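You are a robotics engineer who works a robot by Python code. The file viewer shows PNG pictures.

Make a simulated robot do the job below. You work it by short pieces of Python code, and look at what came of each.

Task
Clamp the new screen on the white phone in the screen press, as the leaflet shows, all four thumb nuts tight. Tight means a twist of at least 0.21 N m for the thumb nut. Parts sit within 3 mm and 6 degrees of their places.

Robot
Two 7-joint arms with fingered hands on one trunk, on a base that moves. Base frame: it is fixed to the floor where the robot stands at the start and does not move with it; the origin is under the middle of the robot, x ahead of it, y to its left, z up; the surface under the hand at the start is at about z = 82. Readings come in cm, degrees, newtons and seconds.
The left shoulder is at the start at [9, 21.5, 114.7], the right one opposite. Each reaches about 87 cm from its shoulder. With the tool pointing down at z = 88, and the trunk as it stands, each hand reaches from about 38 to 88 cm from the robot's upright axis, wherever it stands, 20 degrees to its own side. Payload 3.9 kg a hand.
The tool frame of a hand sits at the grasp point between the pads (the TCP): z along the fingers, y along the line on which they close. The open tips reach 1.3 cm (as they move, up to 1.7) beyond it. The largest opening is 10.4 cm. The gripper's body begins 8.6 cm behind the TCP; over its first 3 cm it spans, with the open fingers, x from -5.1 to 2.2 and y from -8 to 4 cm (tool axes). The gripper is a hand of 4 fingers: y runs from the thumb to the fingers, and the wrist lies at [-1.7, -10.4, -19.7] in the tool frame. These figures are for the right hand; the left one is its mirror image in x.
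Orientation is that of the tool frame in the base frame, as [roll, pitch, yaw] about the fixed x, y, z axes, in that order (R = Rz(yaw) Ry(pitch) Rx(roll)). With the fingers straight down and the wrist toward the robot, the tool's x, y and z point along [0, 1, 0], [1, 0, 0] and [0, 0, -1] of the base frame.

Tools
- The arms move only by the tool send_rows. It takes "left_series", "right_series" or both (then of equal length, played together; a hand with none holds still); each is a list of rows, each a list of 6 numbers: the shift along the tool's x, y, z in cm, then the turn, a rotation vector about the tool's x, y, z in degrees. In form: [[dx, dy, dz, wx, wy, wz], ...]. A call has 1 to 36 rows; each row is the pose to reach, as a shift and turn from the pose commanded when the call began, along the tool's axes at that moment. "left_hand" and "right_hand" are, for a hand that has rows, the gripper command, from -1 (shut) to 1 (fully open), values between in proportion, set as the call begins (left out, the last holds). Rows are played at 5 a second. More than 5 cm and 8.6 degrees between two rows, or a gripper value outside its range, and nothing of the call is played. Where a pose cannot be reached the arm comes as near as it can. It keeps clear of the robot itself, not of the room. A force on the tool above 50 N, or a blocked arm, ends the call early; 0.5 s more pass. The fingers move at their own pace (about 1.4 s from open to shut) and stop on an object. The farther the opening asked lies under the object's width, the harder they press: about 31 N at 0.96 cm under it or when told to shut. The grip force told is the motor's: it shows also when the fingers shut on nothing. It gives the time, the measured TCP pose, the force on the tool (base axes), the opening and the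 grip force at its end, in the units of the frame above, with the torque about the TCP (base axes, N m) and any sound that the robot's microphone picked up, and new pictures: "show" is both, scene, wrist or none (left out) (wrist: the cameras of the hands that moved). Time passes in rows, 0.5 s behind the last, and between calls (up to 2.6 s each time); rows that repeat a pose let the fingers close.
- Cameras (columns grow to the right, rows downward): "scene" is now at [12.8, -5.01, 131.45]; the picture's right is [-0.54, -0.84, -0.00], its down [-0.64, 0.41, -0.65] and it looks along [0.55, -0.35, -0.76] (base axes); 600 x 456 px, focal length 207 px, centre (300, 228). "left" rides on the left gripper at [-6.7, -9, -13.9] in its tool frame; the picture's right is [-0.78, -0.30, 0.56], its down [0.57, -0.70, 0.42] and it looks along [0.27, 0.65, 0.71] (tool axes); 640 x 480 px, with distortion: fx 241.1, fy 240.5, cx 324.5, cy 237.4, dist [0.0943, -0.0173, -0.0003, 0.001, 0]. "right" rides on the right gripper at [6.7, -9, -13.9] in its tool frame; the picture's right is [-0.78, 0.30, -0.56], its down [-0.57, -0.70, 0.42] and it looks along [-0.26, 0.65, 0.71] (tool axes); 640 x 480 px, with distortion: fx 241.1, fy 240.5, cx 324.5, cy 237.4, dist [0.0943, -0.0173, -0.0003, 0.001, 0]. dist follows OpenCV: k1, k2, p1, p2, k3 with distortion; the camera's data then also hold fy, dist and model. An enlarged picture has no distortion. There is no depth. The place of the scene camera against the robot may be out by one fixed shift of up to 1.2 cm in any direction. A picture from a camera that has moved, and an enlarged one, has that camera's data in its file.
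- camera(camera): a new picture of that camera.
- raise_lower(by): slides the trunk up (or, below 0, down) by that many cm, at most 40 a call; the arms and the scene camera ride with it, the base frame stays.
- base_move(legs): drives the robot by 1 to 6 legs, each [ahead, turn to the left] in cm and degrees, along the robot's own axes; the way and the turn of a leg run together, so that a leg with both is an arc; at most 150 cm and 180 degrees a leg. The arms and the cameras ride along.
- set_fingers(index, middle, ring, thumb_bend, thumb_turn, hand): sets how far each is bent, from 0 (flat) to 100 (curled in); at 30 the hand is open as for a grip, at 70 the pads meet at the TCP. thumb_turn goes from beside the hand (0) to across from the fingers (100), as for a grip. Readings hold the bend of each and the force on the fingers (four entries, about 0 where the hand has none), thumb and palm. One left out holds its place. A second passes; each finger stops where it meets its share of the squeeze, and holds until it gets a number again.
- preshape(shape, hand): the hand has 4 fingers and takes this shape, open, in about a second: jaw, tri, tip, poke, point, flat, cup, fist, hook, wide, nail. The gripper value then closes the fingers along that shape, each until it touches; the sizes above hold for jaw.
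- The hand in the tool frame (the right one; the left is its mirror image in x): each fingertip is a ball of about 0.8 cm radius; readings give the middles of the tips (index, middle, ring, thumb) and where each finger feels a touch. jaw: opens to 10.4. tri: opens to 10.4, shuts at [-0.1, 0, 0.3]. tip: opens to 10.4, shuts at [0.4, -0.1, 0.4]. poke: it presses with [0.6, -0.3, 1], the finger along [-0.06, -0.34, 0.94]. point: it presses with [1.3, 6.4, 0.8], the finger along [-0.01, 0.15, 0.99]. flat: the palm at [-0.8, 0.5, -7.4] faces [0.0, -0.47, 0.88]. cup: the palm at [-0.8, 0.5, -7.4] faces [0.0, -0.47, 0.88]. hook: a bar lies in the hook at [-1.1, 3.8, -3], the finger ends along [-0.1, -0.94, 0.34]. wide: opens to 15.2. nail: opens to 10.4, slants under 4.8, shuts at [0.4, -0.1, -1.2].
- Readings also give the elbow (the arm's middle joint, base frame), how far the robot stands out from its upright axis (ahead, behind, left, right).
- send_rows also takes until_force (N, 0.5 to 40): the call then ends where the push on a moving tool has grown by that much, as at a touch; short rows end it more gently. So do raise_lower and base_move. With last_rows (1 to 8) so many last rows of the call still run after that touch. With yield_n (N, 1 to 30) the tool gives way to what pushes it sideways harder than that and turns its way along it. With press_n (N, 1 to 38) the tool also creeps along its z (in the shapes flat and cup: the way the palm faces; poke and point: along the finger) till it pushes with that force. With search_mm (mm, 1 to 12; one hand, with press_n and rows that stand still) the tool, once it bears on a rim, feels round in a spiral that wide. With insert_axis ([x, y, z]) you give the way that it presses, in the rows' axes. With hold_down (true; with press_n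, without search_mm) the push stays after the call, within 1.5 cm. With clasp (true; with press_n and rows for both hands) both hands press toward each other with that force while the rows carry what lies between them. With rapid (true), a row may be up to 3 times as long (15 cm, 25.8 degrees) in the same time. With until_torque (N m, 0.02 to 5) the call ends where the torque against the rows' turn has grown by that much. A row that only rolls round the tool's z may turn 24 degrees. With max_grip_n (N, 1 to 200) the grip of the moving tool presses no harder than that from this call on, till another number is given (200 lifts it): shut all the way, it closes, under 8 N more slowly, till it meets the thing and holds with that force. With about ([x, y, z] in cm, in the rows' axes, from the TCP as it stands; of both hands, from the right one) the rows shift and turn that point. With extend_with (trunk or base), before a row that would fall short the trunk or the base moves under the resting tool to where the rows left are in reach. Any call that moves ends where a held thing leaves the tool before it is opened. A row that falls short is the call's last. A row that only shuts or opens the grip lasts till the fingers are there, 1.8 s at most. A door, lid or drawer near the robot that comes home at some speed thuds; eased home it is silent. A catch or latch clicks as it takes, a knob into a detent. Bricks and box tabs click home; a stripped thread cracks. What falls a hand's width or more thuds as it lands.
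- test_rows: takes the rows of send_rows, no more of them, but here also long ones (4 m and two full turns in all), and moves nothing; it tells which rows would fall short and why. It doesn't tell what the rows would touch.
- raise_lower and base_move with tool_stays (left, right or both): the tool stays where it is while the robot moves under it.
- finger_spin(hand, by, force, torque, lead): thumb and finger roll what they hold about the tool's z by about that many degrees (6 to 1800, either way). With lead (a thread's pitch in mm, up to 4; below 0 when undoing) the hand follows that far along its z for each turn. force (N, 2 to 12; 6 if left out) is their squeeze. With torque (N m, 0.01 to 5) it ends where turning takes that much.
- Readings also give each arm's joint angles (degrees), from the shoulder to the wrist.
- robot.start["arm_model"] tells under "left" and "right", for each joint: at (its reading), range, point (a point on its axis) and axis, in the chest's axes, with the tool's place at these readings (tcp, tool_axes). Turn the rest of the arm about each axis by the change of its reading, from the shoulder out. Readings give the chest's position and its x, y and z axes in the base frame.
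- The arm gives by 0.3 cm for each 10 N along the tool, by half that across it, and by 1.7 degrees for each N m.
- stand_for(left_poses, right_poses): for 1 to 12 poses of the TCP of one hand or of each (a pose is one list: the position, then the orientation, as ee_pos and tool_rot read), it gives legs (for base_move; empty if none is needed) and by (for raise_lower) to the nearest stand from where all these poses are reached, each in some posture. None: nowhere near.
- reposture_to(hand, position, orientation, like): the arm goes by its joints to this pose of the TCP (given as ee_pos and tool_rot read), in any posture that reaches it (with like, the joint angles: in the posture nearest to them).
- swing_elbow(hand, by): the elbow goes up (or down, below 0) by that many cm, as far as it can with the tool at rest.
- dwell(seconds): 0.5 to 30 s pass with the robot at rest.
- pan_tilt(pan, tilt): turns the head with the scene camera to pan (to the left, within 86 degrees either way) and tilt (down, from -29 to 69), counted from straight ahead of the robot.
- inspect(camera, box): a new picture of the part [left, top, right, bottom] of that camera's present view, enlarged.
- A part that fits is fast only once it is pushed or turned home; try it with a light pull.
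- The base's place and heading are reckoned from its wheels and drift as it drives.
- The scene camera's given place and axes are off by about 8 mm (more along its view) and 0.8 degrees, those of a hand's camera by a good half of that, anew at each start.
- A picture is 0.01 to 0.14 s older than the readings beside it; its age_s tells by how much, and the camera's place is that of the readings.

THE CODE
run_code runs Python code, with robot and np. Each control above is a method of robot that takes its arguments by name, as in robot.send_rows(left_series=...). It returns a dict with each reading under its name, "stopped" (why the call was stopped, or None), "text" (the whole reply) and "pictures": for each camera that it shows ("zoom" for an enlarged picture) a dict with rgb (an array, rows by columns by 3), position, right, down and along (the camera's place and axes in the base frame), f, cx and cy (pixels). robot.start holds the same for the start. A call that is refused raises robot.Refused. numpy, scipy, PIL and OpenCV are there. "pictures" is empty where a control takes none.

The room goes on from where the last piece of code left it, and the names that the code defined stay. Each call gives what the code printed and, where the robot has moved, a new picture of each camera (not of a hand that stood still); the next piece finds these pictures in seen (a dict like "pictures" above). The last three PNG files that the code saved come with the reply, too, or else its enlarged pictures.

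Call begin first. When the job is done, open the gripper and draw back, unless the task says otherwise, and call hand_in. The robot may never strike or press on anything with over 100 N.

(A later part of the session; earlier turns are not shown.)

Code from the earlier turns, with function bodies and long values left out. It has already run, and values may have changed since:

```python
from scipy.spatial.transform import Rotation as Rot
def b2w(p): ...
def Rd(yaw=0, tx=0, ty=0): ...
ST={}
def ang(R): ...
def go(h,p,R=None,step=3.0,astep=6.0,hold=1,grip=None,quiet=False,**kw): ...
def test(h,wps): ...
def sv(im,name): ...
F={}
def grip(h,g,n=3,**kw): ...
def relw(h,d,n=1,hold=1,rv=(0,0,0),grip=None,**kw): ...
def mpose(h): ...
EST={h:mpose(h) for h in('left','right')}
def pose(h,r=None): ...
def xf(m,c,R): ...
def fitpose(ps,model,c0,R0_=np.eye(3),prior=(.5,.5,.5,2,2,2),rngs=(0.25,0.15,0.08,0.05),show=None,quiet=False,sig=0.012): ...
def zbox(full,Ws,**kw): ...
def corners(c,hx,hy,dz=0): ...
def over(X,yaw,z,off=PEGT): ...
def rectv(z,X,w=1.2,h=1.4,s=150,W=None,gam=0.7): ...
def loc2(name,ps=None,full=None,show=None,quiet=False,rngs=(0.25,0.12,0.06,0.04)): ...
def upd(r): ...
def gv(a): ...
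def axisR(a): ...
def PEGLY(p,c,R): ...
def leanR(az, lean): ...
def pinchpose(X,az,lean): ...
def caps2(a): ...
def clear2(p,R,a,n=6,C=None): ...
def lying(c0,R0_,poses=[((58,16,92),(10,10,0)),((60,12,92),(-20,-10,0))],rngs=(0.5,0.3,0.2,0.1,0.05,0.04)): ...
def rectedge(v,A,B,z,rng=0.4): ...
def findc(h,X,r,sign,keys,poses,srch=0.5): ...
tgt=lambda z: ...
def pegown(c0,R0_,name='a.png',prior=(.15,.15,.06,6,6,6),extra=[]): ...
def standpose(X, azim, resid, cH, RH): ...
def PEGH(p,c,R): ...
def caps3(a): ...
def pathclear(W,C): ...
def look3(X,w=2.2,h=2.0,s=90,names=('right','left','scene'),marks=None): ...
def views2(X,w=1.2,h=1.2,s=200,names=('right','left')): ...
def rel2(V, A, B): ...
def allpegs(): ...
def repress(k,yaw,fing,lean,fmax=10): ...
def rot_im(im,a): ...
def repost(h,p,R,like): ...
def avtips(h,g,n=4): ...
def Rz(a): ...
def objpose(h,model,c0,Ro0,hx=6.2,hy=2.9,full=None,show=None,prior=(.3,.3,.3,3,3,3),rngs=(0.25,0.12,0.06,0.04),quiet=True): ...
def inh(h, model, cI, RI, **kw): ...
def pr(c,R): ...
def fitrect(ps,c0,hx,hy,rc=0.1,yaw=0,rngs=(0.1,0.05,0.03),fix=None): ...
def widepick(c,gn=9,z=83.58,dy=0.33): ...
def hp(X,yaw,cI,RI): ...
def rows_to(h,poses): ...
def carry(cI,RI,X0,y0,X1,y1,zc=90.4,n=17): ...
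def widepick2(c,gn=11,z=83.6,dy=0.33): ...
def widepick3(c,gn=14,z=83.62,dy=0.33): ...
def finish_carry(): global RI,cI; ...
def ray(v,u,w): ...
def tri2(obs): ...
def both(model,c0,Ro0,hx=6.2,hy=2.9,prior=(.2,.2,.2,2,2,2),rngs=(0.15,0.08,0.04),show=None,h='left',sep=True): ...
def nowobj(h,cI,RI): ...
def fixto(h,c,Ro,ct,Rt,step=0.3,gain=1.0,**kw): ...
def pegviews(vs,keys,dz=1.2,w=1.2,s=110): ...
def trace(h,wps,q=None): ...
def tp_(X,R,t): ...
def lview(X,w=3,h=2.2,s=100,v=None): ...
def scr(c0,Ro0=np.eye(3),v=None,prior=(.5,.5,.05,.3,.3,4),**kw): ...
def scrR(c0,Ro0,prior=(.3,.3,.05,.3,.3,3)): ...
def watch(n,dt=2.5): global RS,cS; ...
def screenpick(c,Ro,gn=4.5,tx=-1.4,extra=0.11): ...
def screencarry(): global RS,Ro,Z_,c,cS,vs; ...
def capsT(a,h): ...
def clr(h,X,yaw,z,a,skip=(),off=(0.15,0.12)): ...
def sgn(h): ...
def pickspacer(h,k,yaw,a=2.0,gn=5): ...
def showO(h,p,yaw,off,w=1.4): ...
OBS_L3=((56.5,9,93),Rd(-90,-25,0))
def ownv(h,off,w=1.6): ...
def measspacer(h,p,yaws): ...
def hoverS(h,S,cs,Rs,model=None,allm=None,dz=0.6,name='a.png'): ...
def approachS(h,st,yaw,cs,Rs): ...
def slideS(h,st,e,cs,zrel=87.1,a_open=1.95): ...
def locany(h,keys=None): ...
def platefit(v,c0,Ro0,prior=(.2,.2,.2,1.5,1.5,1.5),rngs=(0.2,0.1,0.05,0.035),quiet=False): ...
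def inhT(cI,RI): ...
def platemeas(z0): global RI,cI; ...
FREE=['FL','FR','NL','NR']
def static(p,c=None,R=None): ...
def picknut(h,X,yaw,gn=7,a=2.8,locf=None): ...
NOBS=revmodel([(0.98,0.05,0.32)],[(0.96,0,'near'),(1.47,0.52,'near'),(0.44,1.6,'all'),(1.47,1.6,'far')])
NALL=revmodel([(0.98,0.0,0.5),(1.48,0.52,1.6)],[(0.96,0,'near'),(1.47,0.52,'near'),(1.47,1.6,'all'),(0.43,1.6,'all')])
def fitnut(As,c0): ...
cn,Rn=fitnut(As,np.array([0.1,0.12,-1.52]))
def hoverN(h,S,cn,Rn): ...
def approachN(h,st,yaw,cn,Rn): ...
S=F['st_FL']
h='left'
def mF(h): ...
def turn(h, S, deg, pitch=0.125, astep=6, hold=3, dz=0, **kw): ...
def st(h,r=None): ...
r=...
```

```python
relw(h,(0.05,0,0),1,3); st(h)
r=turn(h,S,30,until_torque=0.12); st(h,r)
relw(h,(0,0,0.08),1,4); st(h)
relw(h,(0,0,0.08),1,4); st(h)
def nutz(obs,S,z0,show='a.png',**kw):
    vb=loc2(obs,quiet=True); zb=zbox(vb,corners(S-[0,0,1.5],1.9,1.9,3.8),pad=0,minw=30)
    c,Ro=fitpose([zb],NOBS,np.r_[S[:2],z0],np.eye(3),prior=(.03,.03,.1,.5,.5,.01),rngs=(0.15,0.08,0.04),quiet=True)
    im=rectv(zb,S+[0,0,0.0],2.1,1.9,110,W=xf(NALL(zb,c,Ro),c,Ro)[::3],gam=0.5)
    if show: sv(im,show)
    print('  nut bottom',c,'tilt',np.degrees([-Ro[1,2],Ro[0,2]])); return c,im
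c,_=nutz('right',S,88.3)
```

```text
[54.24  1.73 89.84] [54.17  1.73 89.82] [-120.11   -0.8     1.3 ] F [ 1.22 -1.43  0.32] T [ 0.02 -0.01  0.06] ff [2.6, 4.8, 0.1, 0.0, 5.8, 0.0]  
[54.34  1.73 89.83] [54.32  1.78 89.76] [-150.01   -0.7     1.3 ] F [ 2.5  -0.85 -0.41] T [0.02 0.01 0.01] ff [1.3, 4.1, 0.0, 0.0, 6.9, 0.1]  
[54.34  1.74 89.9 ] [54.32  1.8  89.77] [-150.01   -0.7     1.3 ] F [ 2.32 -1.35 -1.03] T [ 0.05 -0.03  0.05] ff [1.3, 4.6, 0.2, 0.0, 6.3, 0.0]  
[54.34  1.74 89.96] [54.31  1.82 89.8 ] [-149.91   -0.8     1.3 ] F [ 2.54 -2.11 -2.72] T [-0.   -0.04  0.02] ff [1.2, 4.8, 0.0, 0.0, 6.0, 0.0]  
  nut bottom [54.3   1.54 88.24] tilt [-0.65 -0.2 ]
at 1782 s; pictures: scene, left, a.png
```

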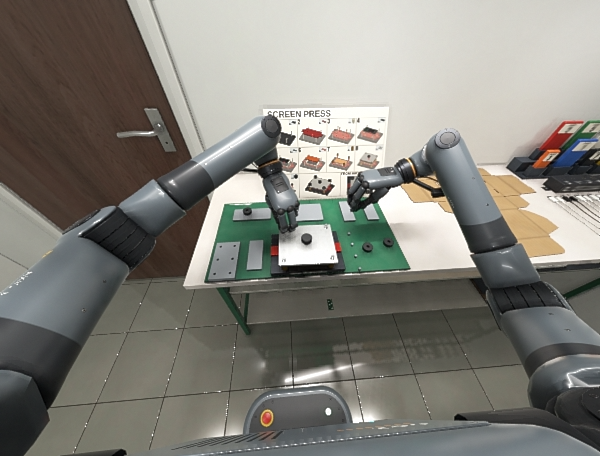

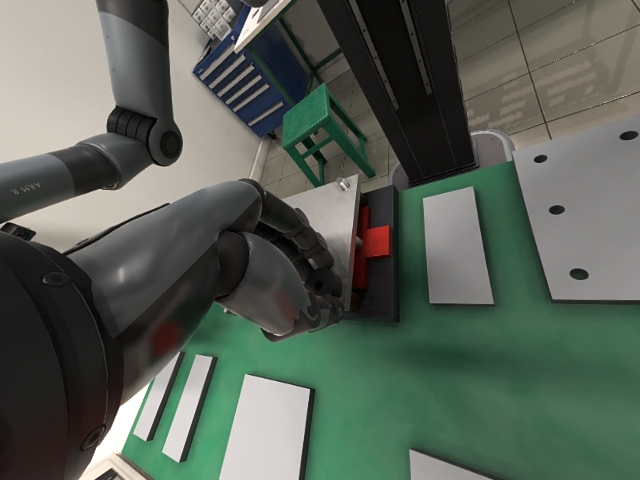

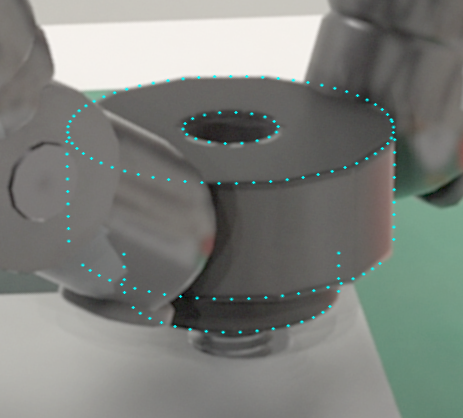

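```python
relw(h,(0.02,-0.03,-0.13),1,2); st(h)
def regrip(h,S,back,ztcp=None,gn=7,a=2.3,dxy=(0,0)):
    grip(h,gv(a),5)
    r=turn(h,S,-back,pitch=0,astep=8,hold=1,dz=0 if ztcp is None else ztcp-pose(h)[0][2],until_force=4)
    if r['stopped']: print('back stopped'); st(h,r); return False
    if np.any(dxy): relw(h,(dxy[0],dxy[1],0),1,1)
    r=grip(h,-1,9,max_grip_n=gn); ff=ST[h+'_finger forces']
    print('  regrip',ST.get(h+'_touch'),ff,mF(h))
    return min(ff[0],ff[1],ff[4])>0.5
ok=regrip(h,S,150); st(h)
if ok:
    for i in range(3):
        r=turn(h,S,50,until_torque=0.12); st(h,r)
        if r['stopped'] or np.linalg.norm(mF(h))>7: break
c,_=nutz('right',S,88.2)
```

```text
[54.35  1.72 89.82] [54.31  1.8  89.75] [-149.91   -0.7     1.3 ] F [ 1.54 -0.78 -0.04] T [-0.01  0.04  0.01] ff [1.4, 4.4, 0.0, 0.1, 6.4, 0.0]  
  regrip [[-0.57, 1.6, 0.41], [0.72, 1.46, 0.37], None, [0.11, -1.18, 0.24]] [3.7, 3.4, 0.0, 0.0, 6.4, 0.1] [ 0.29 -0.54  0.08]
[54.17  1.43 89.82] [54.2   1.4  89.81] [-0.11 -1.    0.9 ] F [ 0.29 -0.54  0.08] T [ 0.01 -0.03 -0.01] ff [3.7, 3.4, 0.0, 0.0, 6.4, 0.1]  
[54.12  1.57 89.81] [54.19  1.57 89.76] [-49.81  -1.2    1.  ] F [2.54 0.67 0.49] T [ 0.01 -0.01  0.02] ff [4.2, 5.3, 0.1, 0.0, 6.2, 0.0]  
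[54.2   1.7  89.79] [54.35  1.61 89.67] [-99.81  -1.1    1.5 ] F [5.29 0.11 0.46] T [ 0.02 -0.    0.05] ff [3.1, 6.0, 0.0, 0.0, 7.3, 0.0]  
[54.35  1.72 89.77] [54.33  1.49 89.7 ] [-150.01   -0.6     1.4 ] F [ 4.22 -1.17  0.36] T [-0.04 -0.01  0.02] ff [2.8, 4.5, 0.0, 0.0, 8.1, 0.1]  
  nut bottom [54.32  1.54 88.21] tilt [-0.64 -0.33]
at 1799 s; pictures: scene, a.png
```

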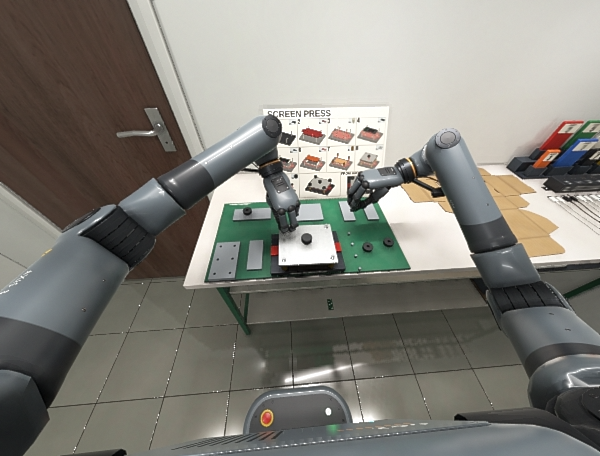

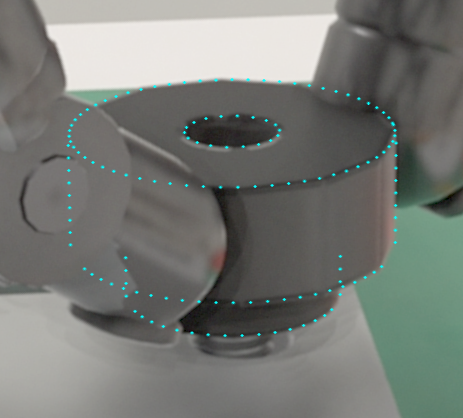

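```python
def turn2(h,S,deg,d=(0,0,0),pitch=0.125,astep=6.5,hold=3,**kw):
    p,R=pose(h); n=int(np.ceil(abs(deg)/astep)); P=[]; d=np.array(d,float); c=np.r_[S[:2],p[2]]
    def at(a,f):
        A=Rot.from_euler('z',-a,degrees=True).as_matrix(); return (c+A@(p-c)-[0,0,pitch*a/360]+d*f,A@R)
    P=[at(deg*i/n,i/n) for i in range(1,n+1)]
    rows=rows_to(h,P); rows+=[rows[-1]]*hold
    r=upd(robot.send_rows(**{h+'_series':rows},**kw))
    if not r['stopped']: EST[h]=P[-1]
    else:
        pm,Rm=mpose(h); a=-np.degrees(Rot.from_matrix(Rm@R.T).as_rotvec()[2]); EST[h]=at(a,np.clip(a/deg,0,1))
    return r
def Tz(h): return b2w(ST[h+'_torque'])[2]
def stroke(h,S,deg=150,chunk=25,tq=0.12,fz=0.3):
    log=[]; done=0
    while done<deg-1e-6:
        f=mF(h); d=np.clip(np.r_[0.018*f[:2],0.025*(f[2]-fz)],-0.1,0.1)
        r=turn2(h,S,min(chunk,deg-done),d,until_torque=tq); done+=chunk
        log.append(f"{np.round(mF(h),1)}/{Tz(h):.2f}")
        if r.get('heard'): log.append('HEARD '+str(r['heard']))
        if r['stopped'] or np.linalg.norm(mF(h))>8 or Tz(h)>0.1:
            print('  ',' '.join(log)); print('   ended at',done,r['stopped']); return False
    print('  ',' '.join(log)); return True
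def regrip(h,P0,z,gn=7,a=2.3):
    grip(h,gv(a),5)
    r=go(h,np.r_[P0[0][:2],z],P0[1],astep=8,hold=1,quiet=True,until_force=4)
    if r['stopped']: return False
    r=grip(h,-1,9,max_grip_n=gn); ff=ST[h+'_finger forces']
    print('regrip z',round(z,2),ST.get(h+'_touch'),ff,mF(h))
    return min(ff[0],ff[1],ff[4])>0.5
P0={'FL':(np.array([54.22,1.45,0]),Rd(0))}
zn=88.21
for k in range(3):
    if not regrip(h,P0['FL'],zn+1.6): break
    if not stroke(h,S): break
    zn-=0.052
c,_=nutz('right',S,zn)
```

```text
regrip z 89.81 [[-0.74, 1.43, 0.45], [0.77, 1.32, 0.42], None, [-0.08, -1.37, 0.28]] [3.0, 1.7, 0.0, 0.1, 4.7, 0.0] [ 0.16 -0.09  0.26]
   [1.2 0.6 0.5]/0.03 [1.1 0.7 1. ]/0.01 [ 2.5 -0.4 -0.2]/0.01 [ 2.4 -0.6  0. ]/0.06 [ 0.9 -0.8  0.7]/0.05 [-0.4 -1.6 -0.2]/0.05
regrip z 89.76 [[-0.68, 1.24, 0.44], [0.88, 1.32, 0.35], None, [0.05, -1.43, 0.32]] [4.7, 2.9, 0.0, 0.0, 7.0, 0.1] [ 0.46 -0.21 -0.02]
   [-0.1  0.   0. ]/0.01 [-0.5 -1.7  0.2]/0.00 [-0.6 -0.3 -0.1]/0.03 [ 1.6 -1.1  0.2]/0.00 [ 0.4 -0.9  0.8]/0.01 [-0.3 -1.9  0.1]/0.03
regrip z 89.71 [[-0.53, 1.45, 0.39], [0.78, 1.36, 0.41], None, [0.07, -1.42, 0.21]] [2.3, 3.5, 0.1, 0.0, 5.2, 0.0] [0.29 0.11 0.01]
   [ 1.  -0.1  0.8]/0.01 [ 0.5 -1.2  0.7]/0.01 [ 0.6 -1.1  0.3]/0.03 [ 2.  -2.5 -0.3]/0.03 [-0.  -2.5 -0.1]/0.03 [-0.1 -0.8  1.7]/0.06
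  nut bottom [54.3   1.55 88.04] tilt [-0.6  -0.37]
at 1852 s; pictures: scene, a.png
```

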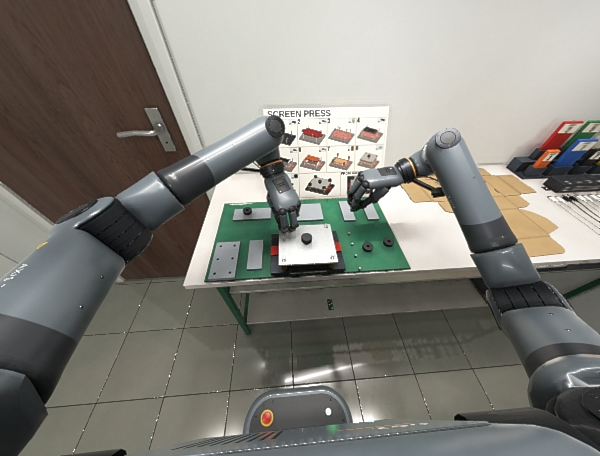

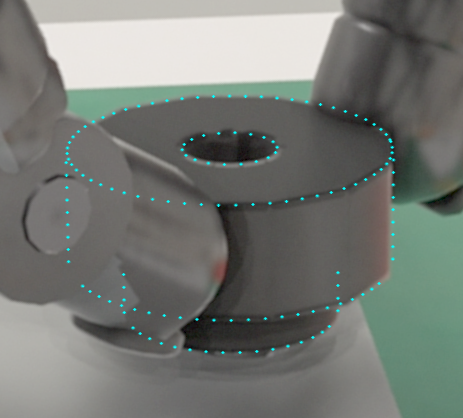

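```python
zn=88.04
for k in range(3):
    if not regrip(h,P0['FL'],zn+1.62): break
    if not stroke(h,S): break
    zn-=0.052
c,_=nutz('right',S,zn)
```

```text
regrip z 89.66 [[-0.7, 1.45, 0.45], [0.74, 1.21, 0.41], None, [0.03, -1.34, 0.25]] [5.1, 2.8, 0.0, 0.0, 6.7, 0.0] [0.87 0.15 0.12]
   [ 1.  -0.7  0.4]/0.02 [-0.2 -2.   0.5]/0.02 [ 0.1 -1.2  0.1]/0.05 [ 2.3 -0.7  0.4]/0.03 [ 0.3 -2.8  0.4]/0.02 [-1.3 -1.6  0.6]/0.04
regrip z 89.61 [[-0.73, 1.18, 0.42], [0.82, 1.18, 0.45], None, [-0.17, -1.42, 0.3]] [5.3, 2.3, 0.0, 0.0, 8.3, 0.1] [-0.34 -0.23 -0.07]
   [-0.9  0.3  0.1]/0.01 [ 1.2 -0.   0. ]/0.04 [2.3 0.3 0. ]/0.05 [ 3.1 -0.1  0.3]/0.04 [ 1.5 -2.  -0.4]/0.01 [-0.6 -1.4  0.6]/0.03
regrip z 89.56 [[-0.65, 1.32, 0.48], [0.92, 1.38, 0.38], None, [0.13, -1.35, 0.32]] [2.1, 3.1, 0.1, 0.0, 6.4, 0.0] [-0.47 -0.12  0.13]
   [-0.7 -0.4  0.2]/0.02 [-0.9 -1.1 -0.1]/0.03 [-0.1 -0.6  0.9]/0.02 [ 0.6 -0.6  0.5]/-0.02 [-0.  -0.3  0.3]/0.02 [ 0.  -1.7  0.3]/0.04
  nut bottom [54.29  1.55 87.88] tilt [-0.7   0.02]
at 1907 s; pictures: scene, a.png
```

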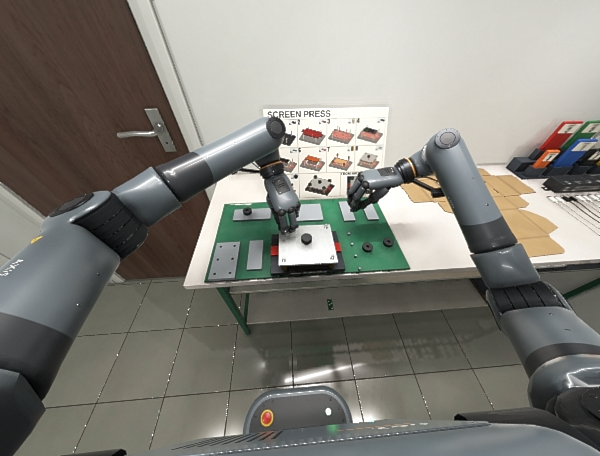

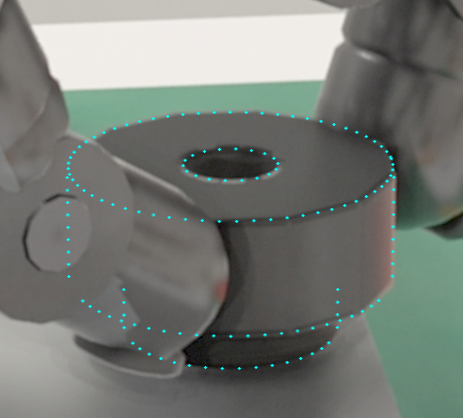

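```python
grip(h,gv(2.4),5); r=relw(h,(0,0,4.5),5,1,until_force=4); st(h,r)
go(h,(54.3,3,95),Rd(-60))
print(FREE)
X2=np.array([66.08,13.53,85.35])
for y in(0,-30,-60): print(y,test(h,[over(X2,y,94,(0.17,0.03)),over(X2,y,85.3,(0.17,0.03))])[:300])
```

```text
[54.3   1.75 93.95] [54.33  1.84 93.93] [-150.2   -0.2    0.3] F [ 0.21 -0.24  0.9 ] T [-0.03  0.02  0.02] ff [0.0, 0.1, 0.1, 0.1, 0.1, 0.0]  
left: est=[54.33  2.96 95.  ] p=[54.36  2.89 95.  ] ang=[-60.2   0.1  -0.3] F=[ 0.13 -0.05  0.2 ] T=[ 0.01 -0.02 -0.01] open=3.03 grip=0.0
['FL', 'FR', 'NL', 'NR']
0 every row is in reach
left fingertips at the last pose, as now bent (base frame): [[67.8, -14.9, 84.9], [68.6, -13.0, 84.9], [66.6, -10.1, 90.7], [63.8, -12.2, 85.0]]
-30 every row is in reach
left fingertips at the last pose, as now bent (base frame): [[66.7, -15.5, 84.9], [68.3, -14.3, 84.9], [68.0, -10.7, 90.7], [64.5, -11.1, 85.0]]
-60 every row is in reach
left fingertips at the last pose, as now bent (base frame): [[65.4, -15.4, 84.9], [67.4, -15.2, 84.9], [68.9, -11.9, 90.7], [65.7, -10.5, 85.0]]
at 1915 s; pictures: scene, left
```

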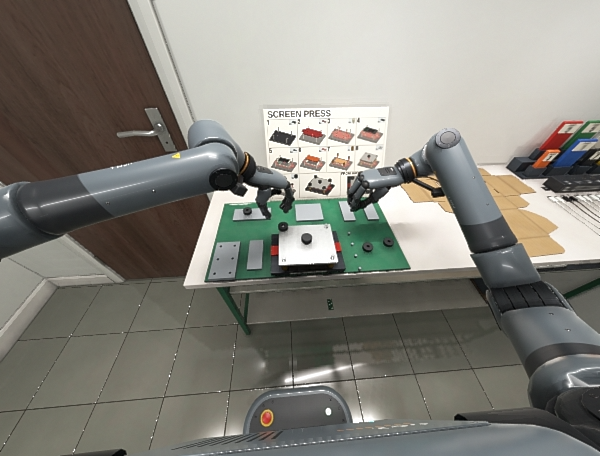

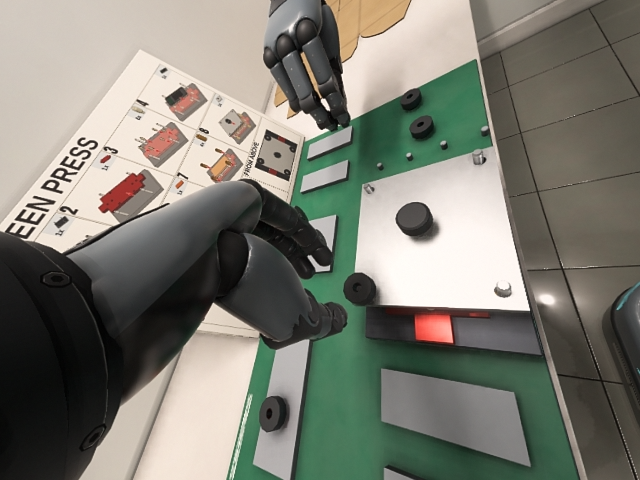

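```python
FREE.remove('FL')
print(picknut(h,X2,-30))
```

```text
nut [66.1  13.55 85.35] 1.58
  nut [65.99 13.48 85.35] 1.58
  grip [[-0.53, 1.38, 0.26], [0.69, 1.44, 0.34], None, [0.02, -1.29, 0.27]] [3.2, 3.7, 0.0, 0.0, 6.8, 0.0] [-0.08, -0.19, 0.05]
  held [[-0.49, 1.48, 0.4], [0.69, 1.34, 0.37], None, [0.11, -1.37, 0.32]] [2.6, 2.4, 0.0, 0.1, 4.5, 0.0]
True
at 1928 s; pictures: scene, left, a.png
```

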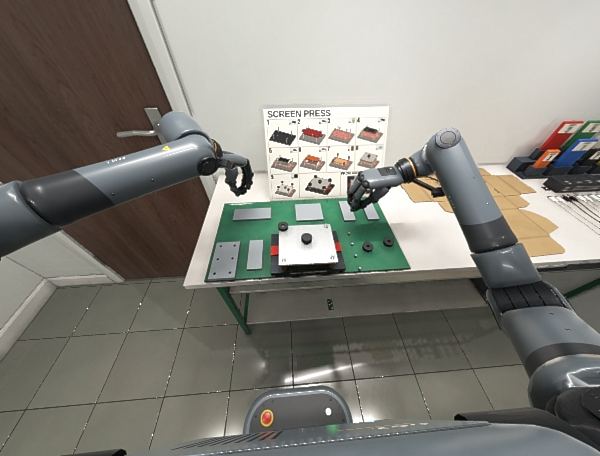

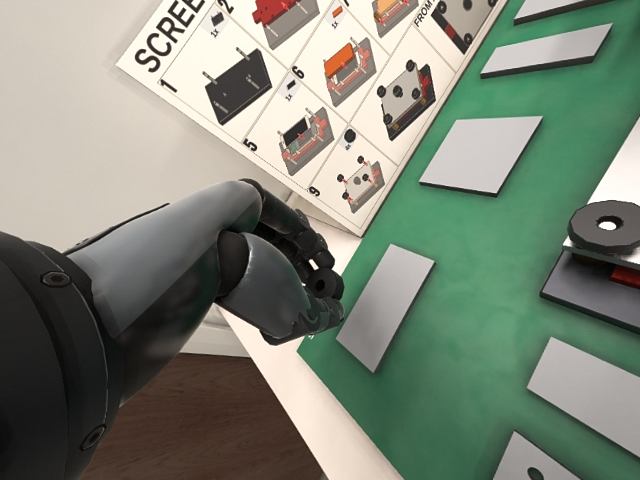

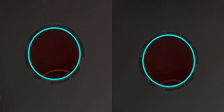

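```python
c0=np.array([0.15,0.1,-1.52])
As=[showO(h,(52,2,94.5),y,c0+[0,0,.8],w=1.9) for y in(-5,-70)]+[ownv(h,c0+[0,0,1],w=2)]
cn,Rn=fitnut(As,c0); print(cn,np.degrees([-Rn[1,2],Rn[0,2]]))
S=F['st_NL']
for y0 in (10,0,-10):
    print(y0,test(h,[over(S,y0,94,(0.17,0.03))]+[over(S,y,89.5,(0.17,0.03)) for y in range(y0,-171,-20)])[:400])
```

```text
fit [-0.05  0.12 -1.5 ] rot [-1.15  0.06 -0.  ] inl 467 / 546 sd [0.   0.01 0.   0.12 0.13 0.01]
[-0.05  0.12 -1.5 ] [-1.15  0.06]
10 every row is in reach
left fingertips at the last pose, as now bent (base frame): [[39.1, -13.9, 89.1], [38.8, -15.8, 89.0], [40.6, -18.2, 95.7], [42.8, -15.6, 89.2]]
0 every row is in reach
left fingertips at the last pose, as now bent (base frame): [[38.9, -14.2, 89.1], [38.9, -16.1, 89.0], [41.1, -18.2, 95.7], [42.8, -15.2, 89.2]]
-10 every row is in reach
left fingertips at the last pose, as now bent (base frame): [[39.1, -13.9, 89.1], [38.8, -15.8, 89.0], [40.6, -18.2, 95.7], [42.8, -15.6, 89.2]]
at 1932 s; pictures: scene, left, b.png
```

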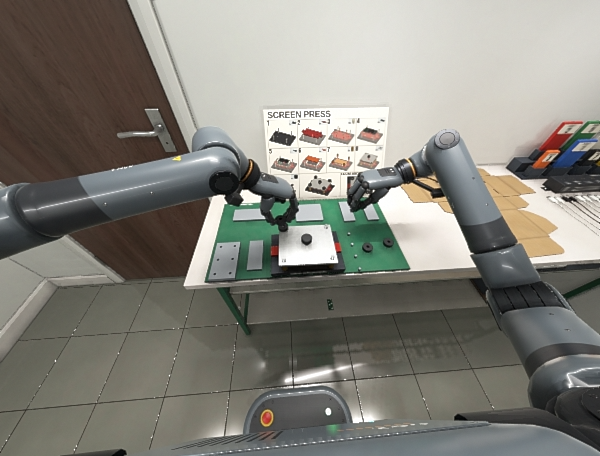

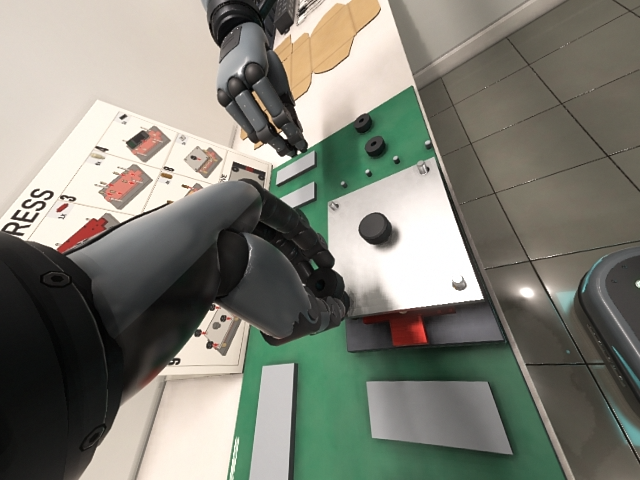

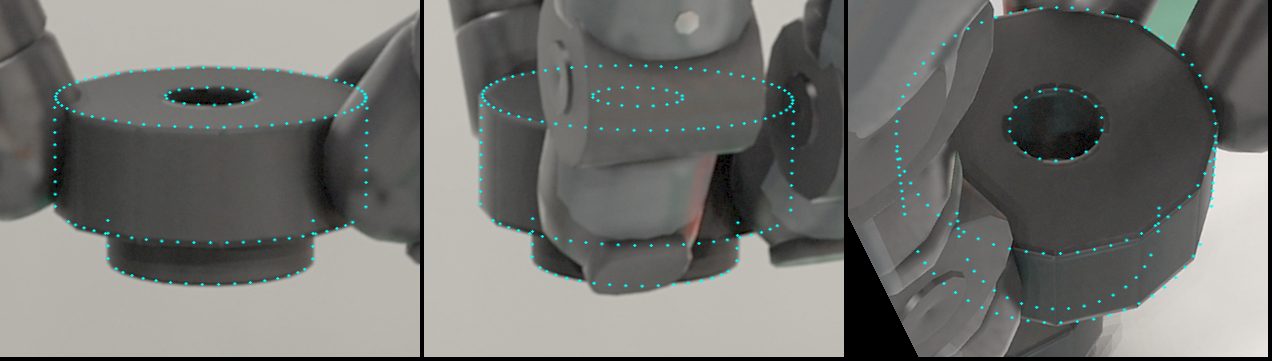

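```python
go(h,(46,2,94.5),Rd(0),quiet=True)
e=approachN(h,'NL',0,cn,Rn); st(h)
```

```text
by hand [0.04 0.1  0.42]  by cams [0.03 0.09 0.43] stud res [0.   0.01 0.  ] tilt [-0.64  1.02]
  by hand [-0.01 -0.01  0.2 ]  by cams [-0.01 -0.02  0.21] stud res [0. 0. 0.] tilt [-0.55  1.02]
[43.54  1.39 90.75] [43.4   1.49 90.68] [-0.2 -0.1  1.2] F [ 0.08 -0.1  -0.05] T [ 0.02 -0.    0.  ] ff [3.3, 2.8, 0.1, 0.0, 4.9, 0.0]
at 1939 s; pictures: scene, left, a.png
```

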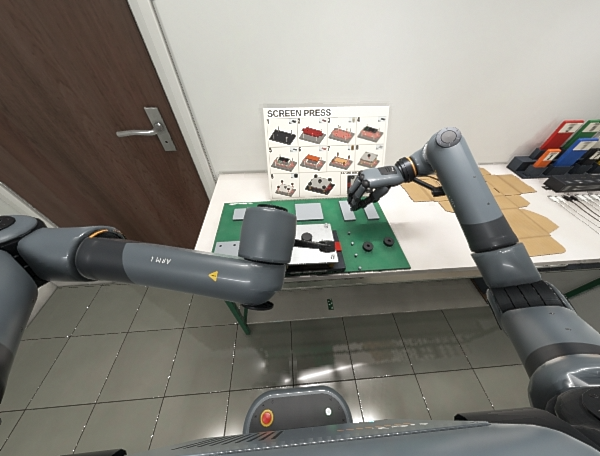

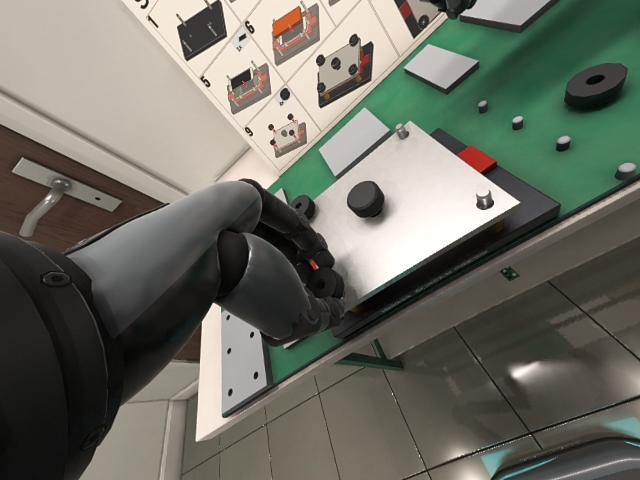

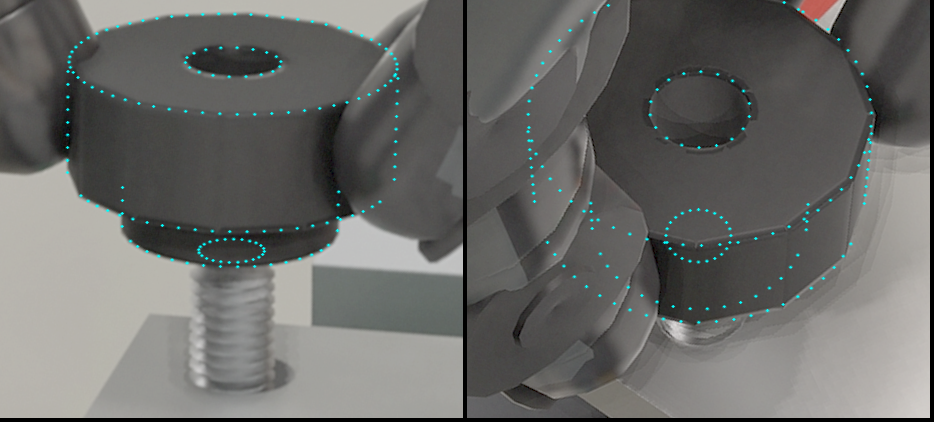

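```python
def lower(h,total,stepz=0.1,fstop=1.5):
    z0=pose(h)[0][2]; d=np.zeros(2)
    while z0-pose(h)[0][2]<total:
        r=relw(h,(d[0],d[1],-stepz),1,4); f=mF(h); print('  ',round(z0-pose(h)[0][2],2),f,end=';')
        d=np.clip(0.015*f[:2],-0.04,0.04)*(np.linalg.norm(f[:2])>0.6)
        if f[2]>fstop or r['stopped']: break
    print()
lower(h,1.1)
e=hoverN(h,S,cn,Rn)
```

```text
0.1 [ 0.12  0.15 -0.2 ];   0.21 [ 0.07 -0.1  -0.08];   0.31 [ 0.   -0.09  0.1 ];   0.42 [ 0.05 -0.6   0.03];   0.52 [-0.44  0.01  0.36];   0.62 [ 0.16  0.28 -0.29];   0.73 [-0.05  0.39  0.12];   0.83 [ 0.07 -0.15 -0.22];   0.92 [-1.05 -0.17 -0.05];   1.02 [-0.71 -1.38 -0.56];   1.1 [-0.67 -0.65  2.11];
  by hand [ 0.   -0.01 -0.77]  by cams [ 0.02 -0.01 -0.77] stud res [-0.02 -0.    0.  ] tilt [-0.34  0.08]
at 1951 s; pictures: scene, left, a.png
```

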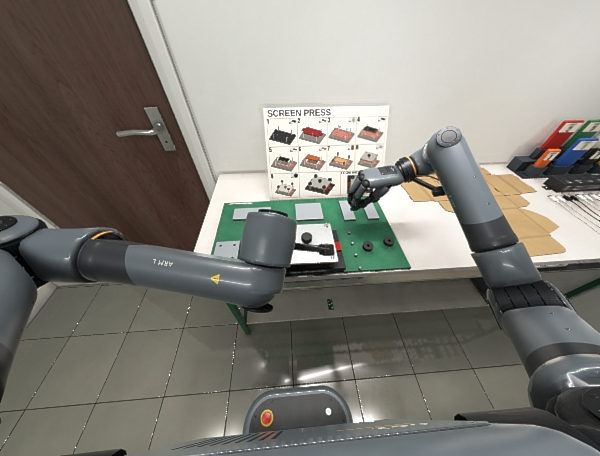

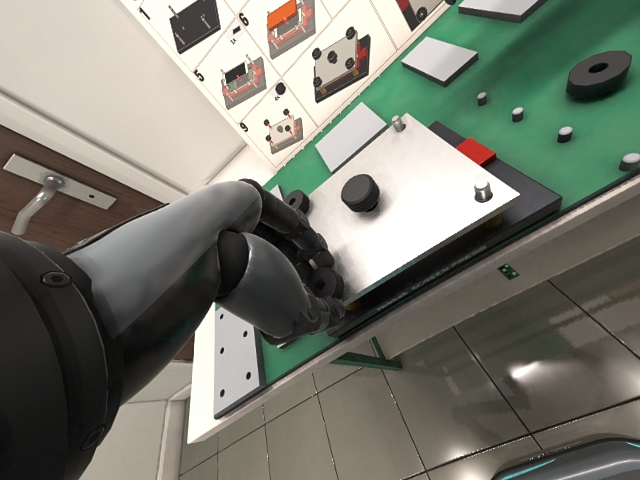

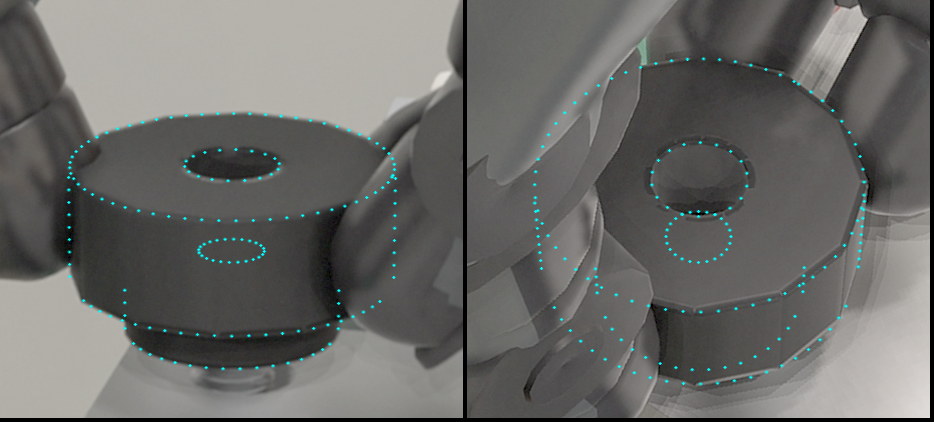

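```python
FREE.remove('NL')
P0['NL']=(np.r_[S[:2]-[0.08,0.10],0],Rd(0))
ok=stroke(h,S,fz=1.0)
c,_=nutz('right',S,88.25); zn=c[2]
for k in range(3):
    if not ok or not regrip(h,P0['NL'],zn+1.6): break
    if not stroke(h,S): break
    zn-=0.052
c,_=nutz('right',S,zn)
```

```text
[-0.2  0.   1. ]/0.00 [1.3 0.5 2.1]/0.05 [ 1.1 -0.   0.8]/0.01 [3.2 0.7 0.6]/0.03 [ 3.1 -1.6  2.2]/0.03 [ 0.5 -0.5  0.6]/0.02
  nut bottom [43.5   1.55 88.23] tilt [-0.32 -0.31]
regrip z 89.83 [[-0.7, 1.4, 0.53], [0.8, 1.22, 0.39], None, [0.01, -1.29, 0.33]] [4.7, 1.4, 0.1, 0.0, 5.2, 0.1] [ 0.73 -0.16  0.33]
   [-0.4 -1.3  0.1]/0.01 [0.2 0.1 0.6]/0.04 [ 0.9 -0.4  0.5]/0.02 [ 0.4 -0.3  0.6]/0.02 [ 0.9 -1.7  0.6]/0.01 [-0.6 -1.   0. ]/0.04
regrip z 89.78 [[-0.55, 1.29, 0.42], [0.87, 1.26, 0.4], None, [0.11, -1.43, 0.3]] [3.4, 2.7, 0.0, 0.0, 6.4, 0.0] [-0.33 -0.27  0.1 ]
   [-1.1  0.9  0.1]/0.00 [0.1 0.3 1.2]/0.04 [-0.4 -0.   0.5]/0.03 [0.1 0.4 0.2]/0.02 [-0.6  0.5  1.2]/0.02 [0.1 0.5 0.7]/0.01
regrip z 89.73 [[-0.51, 1.42, 0.47], [0.86, 1.36, 0.38], None, [0.1, -1.3, 0.32]] [2.9, 3.0, 0.0, 0.0, 5.2, 0.1] [ 0.62 -0.08  0.05]
   [-0.2 -0.6  0.2]/0.05 [-0.6 -0.6  0. ]/0.08 [-0.2 -0.4  0.6]/0.04 [ 0.3 -0.   0.4]/0.07 [-0.1 -0.9  0.8]/0.02 [-0.6 -0.6  0.5]/0.03
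  nut bottom [43.51  1.55 88.08] tilt [-0.29 -0.17]
at 2014 s; pictures: scene, left, a.png
```

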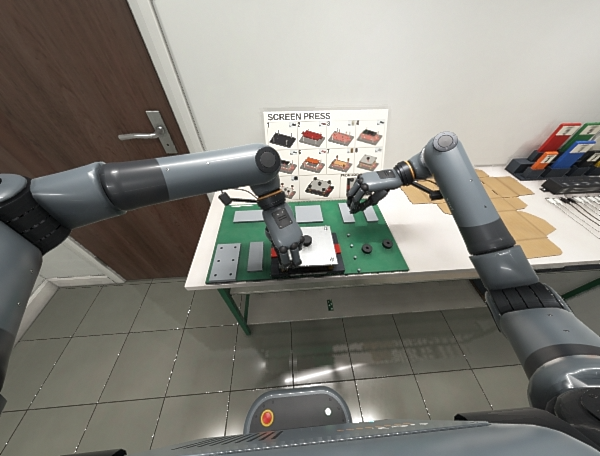

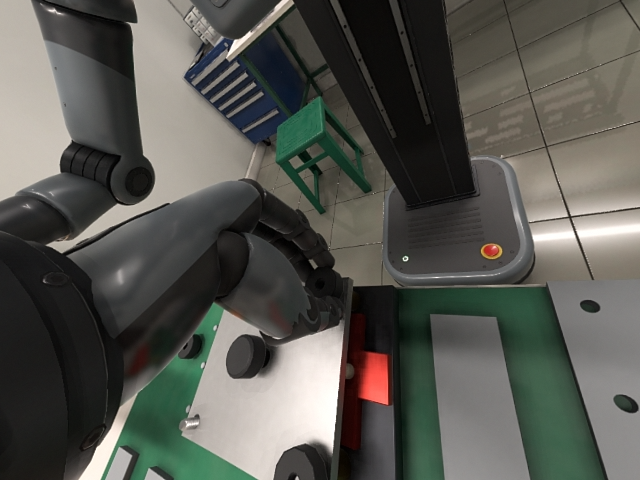

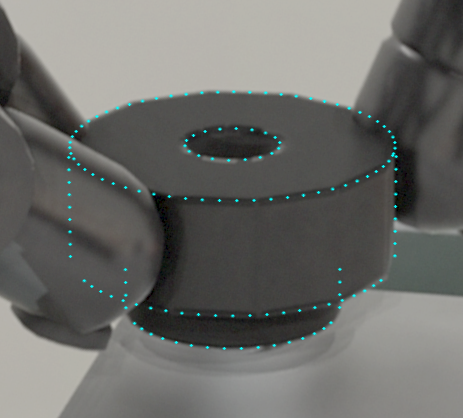

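```python
zn=88.08
for k in range(4):
    if not regrip(h,P0['NL'],zn+1.62): break
    if not stroke(h,S): break
    zn-=0.052
c,_=nutz('right',S,zn); print(ST['chest position'])
```

```text
regrip z 89.7 [[-0.63, 1.44, 0.38], [0.77, 1.33, 0.39], None, [-0.03, -1.35, 0.21]] [4.0, 2.8, 0.1, 0.0, 5.7, 0.0] [ 0.63 -0.09  0.02]
   [-0.  -0.1  0.4]/0.09 [-0.5 -1.9  0.1]/-0.03 [-0.5 -0.2  0.2]/0.06 [ 1.4 -0.2  0.9]/0.05 [ 0.1 -1.8  0.5]/0.04 [-0.6 -0.4  0.3]/0.04
regrip z 89.65 [[-0.73, 1.32, 0.44], [0.84, 1.18, 0.39], None, [-0.12, -1.54, 0.28]] [4.7, 2.6, 0.0, 0.0, 7.4, 0.0] [-0.21  0.13  0.22]
   [0.2 0.  0.2]/0.00 [ 1.7 -0.5 -0.1]/0.01 [ 2.  -2.2  0.2]/0.06 [ 0.1 -2.6  0.1]/0.03 [ 0.4 -1.9 -0.1]/0.05 [-0.4 -1.7  0.3]/0.03
regrip z 89.6 [[-0.6, 1.43, 0.36], [0.95, 1.17, 0.46], None, [0.15, -1.44, 0.36]] [2.3, 2.9, 0.0, 0.1, 6.8, 0.0] [-1.04  0.04 -0.02]
   [-0.7  0.1  0.2]/0.05 [-0.8  0.9  0.1]/-0.02 [-0.1 -0.2  0.6]/0.05 [ 0.5 -2.4  0.7]/0.02 [ 0.1 -0.9  0.4]/0.01 [-0.4 -2.8 -0.2]/0.04
regrip z 89.54 [[-0.47, 1.3, 0.41], [0.81, 1.3, 0.34], None, [0.14, -1.44, 0.29]] [1.9, 3.9, 0.0, 0.0, 6.2, 0.1] [-0.16 -0.26  0.22]
   [-0.9 -2.  -0. ]/0.02 [-1.1 -0.1 -0.1]/0.07 [-0.9  0.6  0.6]/0.00 [-0.1  0.3  0.5]/-0.01 [0.7 0.5 0.1]/0.01 [1.2 0.4 0.6]/0.03
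  nut bottom [43.5   1.55 87.87] tilt [-0.22 -0.09]
[0.01, -0.04, 111.86]
at 2085 s; pictures: scene, a.png
```

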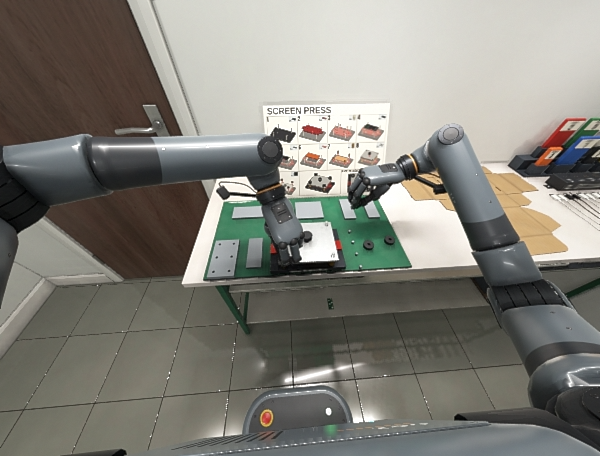

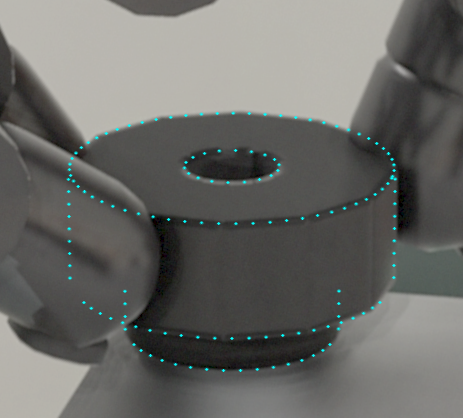

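```python
grip(h,gv(2.4),5); r=relw(h,(0,0,5),5,1,until_force=4); st(h,r)
go(h,(47,5,96),Rd(-90),quiet=True,grip=-1,max_grip_n=5)
go(h,*OBS_L3)
h='right'
X3=np.array([49.05,-22.70,84.48]); X4=np.array([50.43,-29.46,84.46])
for y in (0,10,20,40):
    print(y,clr(h,X3,y,84.4,2.8),test(h,[((52,-22,95),Rd(60)),over(X3,y,94,(-0.05,0)),over(X3,y,84.4,(-0.05,0))])[:40])
for k in('FR','NR'):
    S=F['st_'+k]
    print(k,test(h,[((52,-15,95),Rd(60)),over(S,0,94,(-0.05,0))]+[over(S,y,89.5,(-0.05,0)) for y in range(0,161,20)])[:300])
```

```text
[43.38  1.74 94.44] [43.3   1.73 94.4 ] [-150.2   -0.3    0.1] F [ 0.05  0.13 -0.7 ] T [-0.01 -0.01 -0.01] ff [0.0, 0.1, 0.0, 0.1, 0.0, 0.1]  
left: est=[56.48  8.99 93.  ] p=[56.44  8.97 92.99] ang=[-90.12 -25.3    0.1 ] F=[-0.7 -0.4  0.6] T=[-0.01 -0.   -0.04] open=0.0 grip=5.3
0 (0.14, 'mid', 'mat') every row is in reach
right fingertips a
10 (0.14, 'mid', 'mat') every row is in reach
right fingertips a
20 (0.14, 'mid', 'mat') every row is in reach
right fingertips a
40 (0.14, 'mid', 'mat') every row is in reach
right fingertips a
FR every row is in reach
right fingertips at the last pose, as now bent (base frame): [[44.9, -31.1, 89.2], [46.3, -29.9, 89.3], [48.2, -29.1, 95.9], [46.3, -31.4, 89.4]]
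NR right hand would fall short: row 2 (row 2: joint 4, 6 at its end (1 is at the shoulder); short by 0.5 cm and 3.0 degrees; another posture of the arm reaches the last pose; with extend_with the robot looks for a place from which the rows are in reach)
right fingertips at the last pose, as now bent (b
at 2094 s; pictures: scene, left
```

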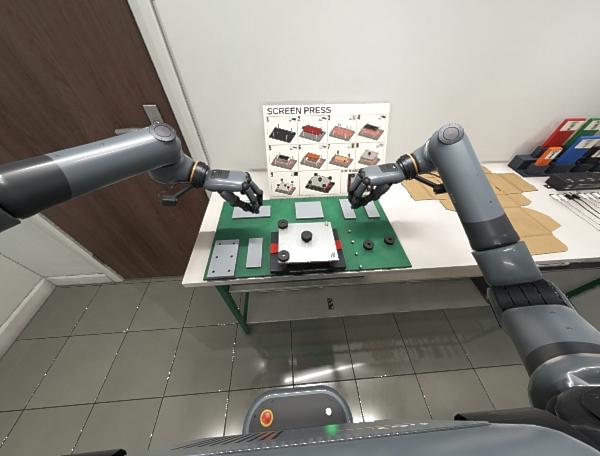

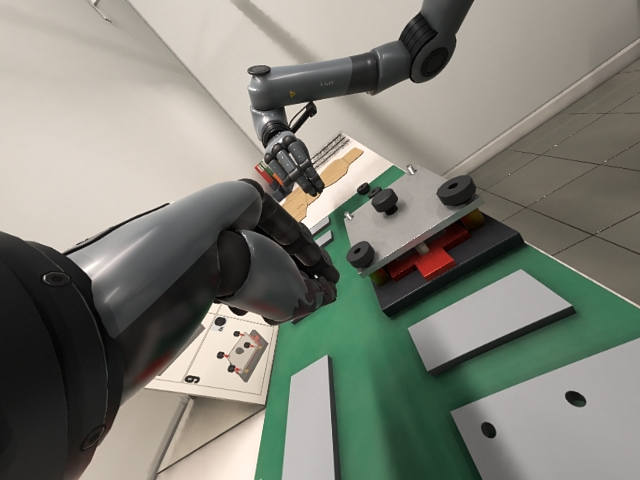

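```python
go(h,(52,-22,95),Rd(60),quiet=True)
print(picknut(h,X3,12))
```

```text
nut [ 49.07 -22.79  84.48] 1.95
  nut [ 49.17 -22.83  84.48] 1.93
  grip [[0.68, 1.43, 0.37], [-0.84, 1.3, 0.41], None, [0.07, -1.29, 0.21]] [2.8, 2.6, 0.1, 0.1, 5.1, 0.0] [0.01, 0.13, 0.0]
  held [[0.66, 1.55, 0.42], [-0.96, 1.32, 0.37], None, [0.16, -1.3, 0.31]] [2.8, 2.7, 0.0, 0.0, 5.0, 0.0]
True
at 2109 s; pictures: scene, right, a.png
```

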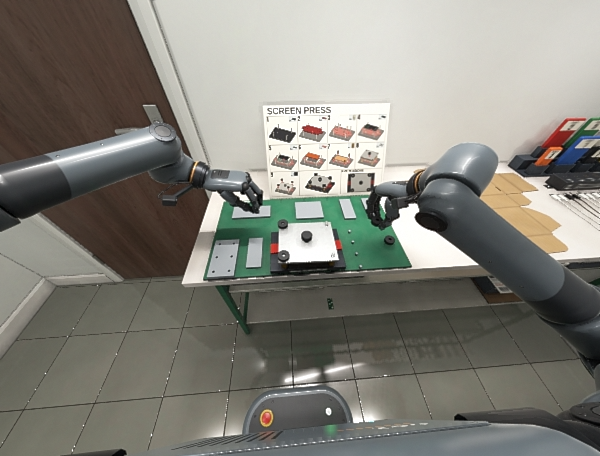

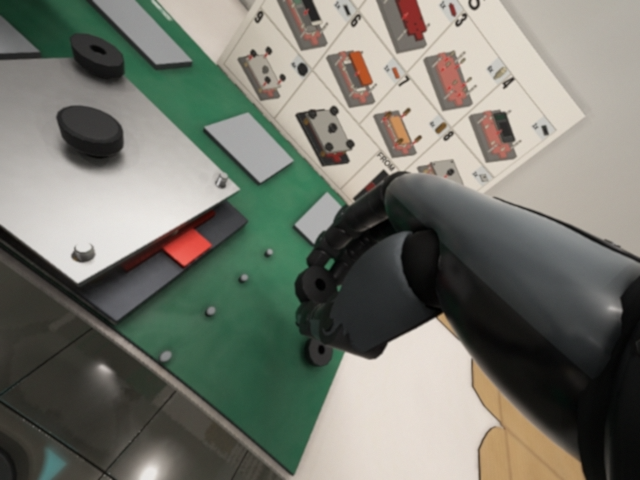

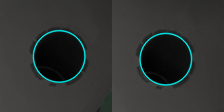

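```python
c0=np.array([0.1,-0.05,-1.52])
As=[showO(h,(52,-11,94.5),y,c0+[0,0,.8],w=1.9) for y in(10,60)]+[ownv(h,c0+[0,0,1],w=2)]
cn,Rn=fitnut(As,c0); print(cn,np.degrees([-Rn[1,2],Rn[0,2]]))
```

```text
fit [ 0.23  0.06 -1.4 ] rot [-0.54  1.47 -0.  ] inl 357 / 601 sd [0.01 0.01 0.   0.13 0.16 0.01]
[ 0.23  0.06 -1.4 ] [-0.54  1.47]
at 2114 s; pictures: scene, right, b.png
```

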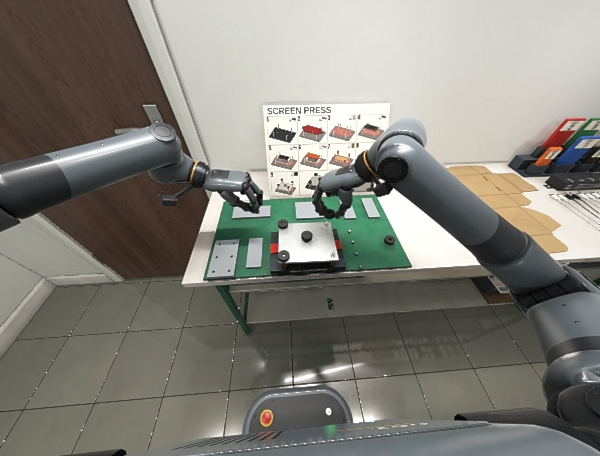

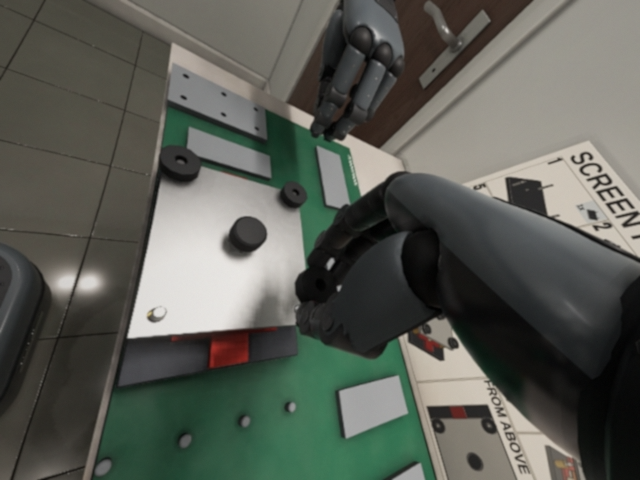

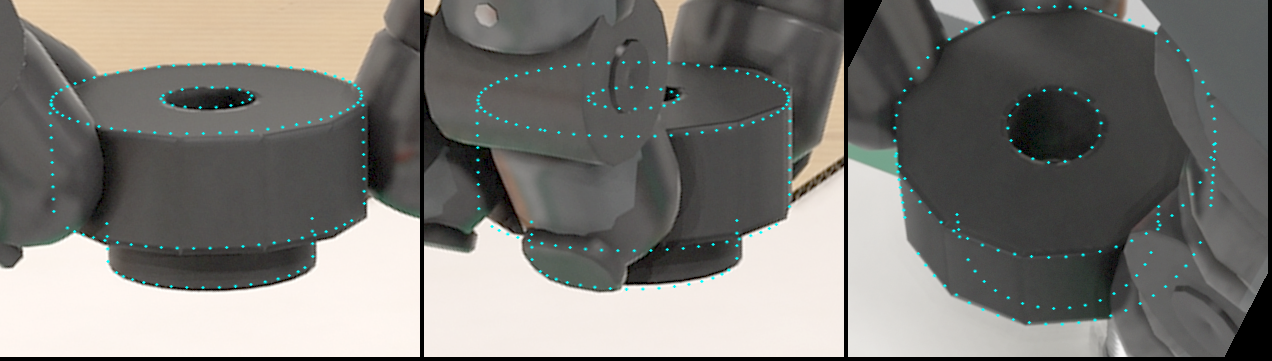

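```python
S=F['st_FR']
go(h,(53.5,-11,94.5),Rd(20),quiet=True)
e=approachN(h,'FR',20,cn,Rn); st(h)
```

```text
by hand [0.01 0.01 0.38]  by cams [0.03 0.03 0.37] stud res [-0.  0.  0.] tilt [ 0.06 -0.57]
  by hand [-0.02  0.03  0.25]  by cams [0.   0.05 0.23] stud res [-0.    0.01  0.  ] tilt [ 0.06 -0.57]
[ 54.06 -10.98  90.7 ] [ 54.08 -10.96  90.69] [20.2 -1.3  0.4] F [-0.34 -0.12 -0.08] T [ 0.01 -0.01  0.01] ff [3.6, 2.2, 0.0, 0.0, 5.4, 0.0]
at 2118 s; pictures: scene, right, a.png
```

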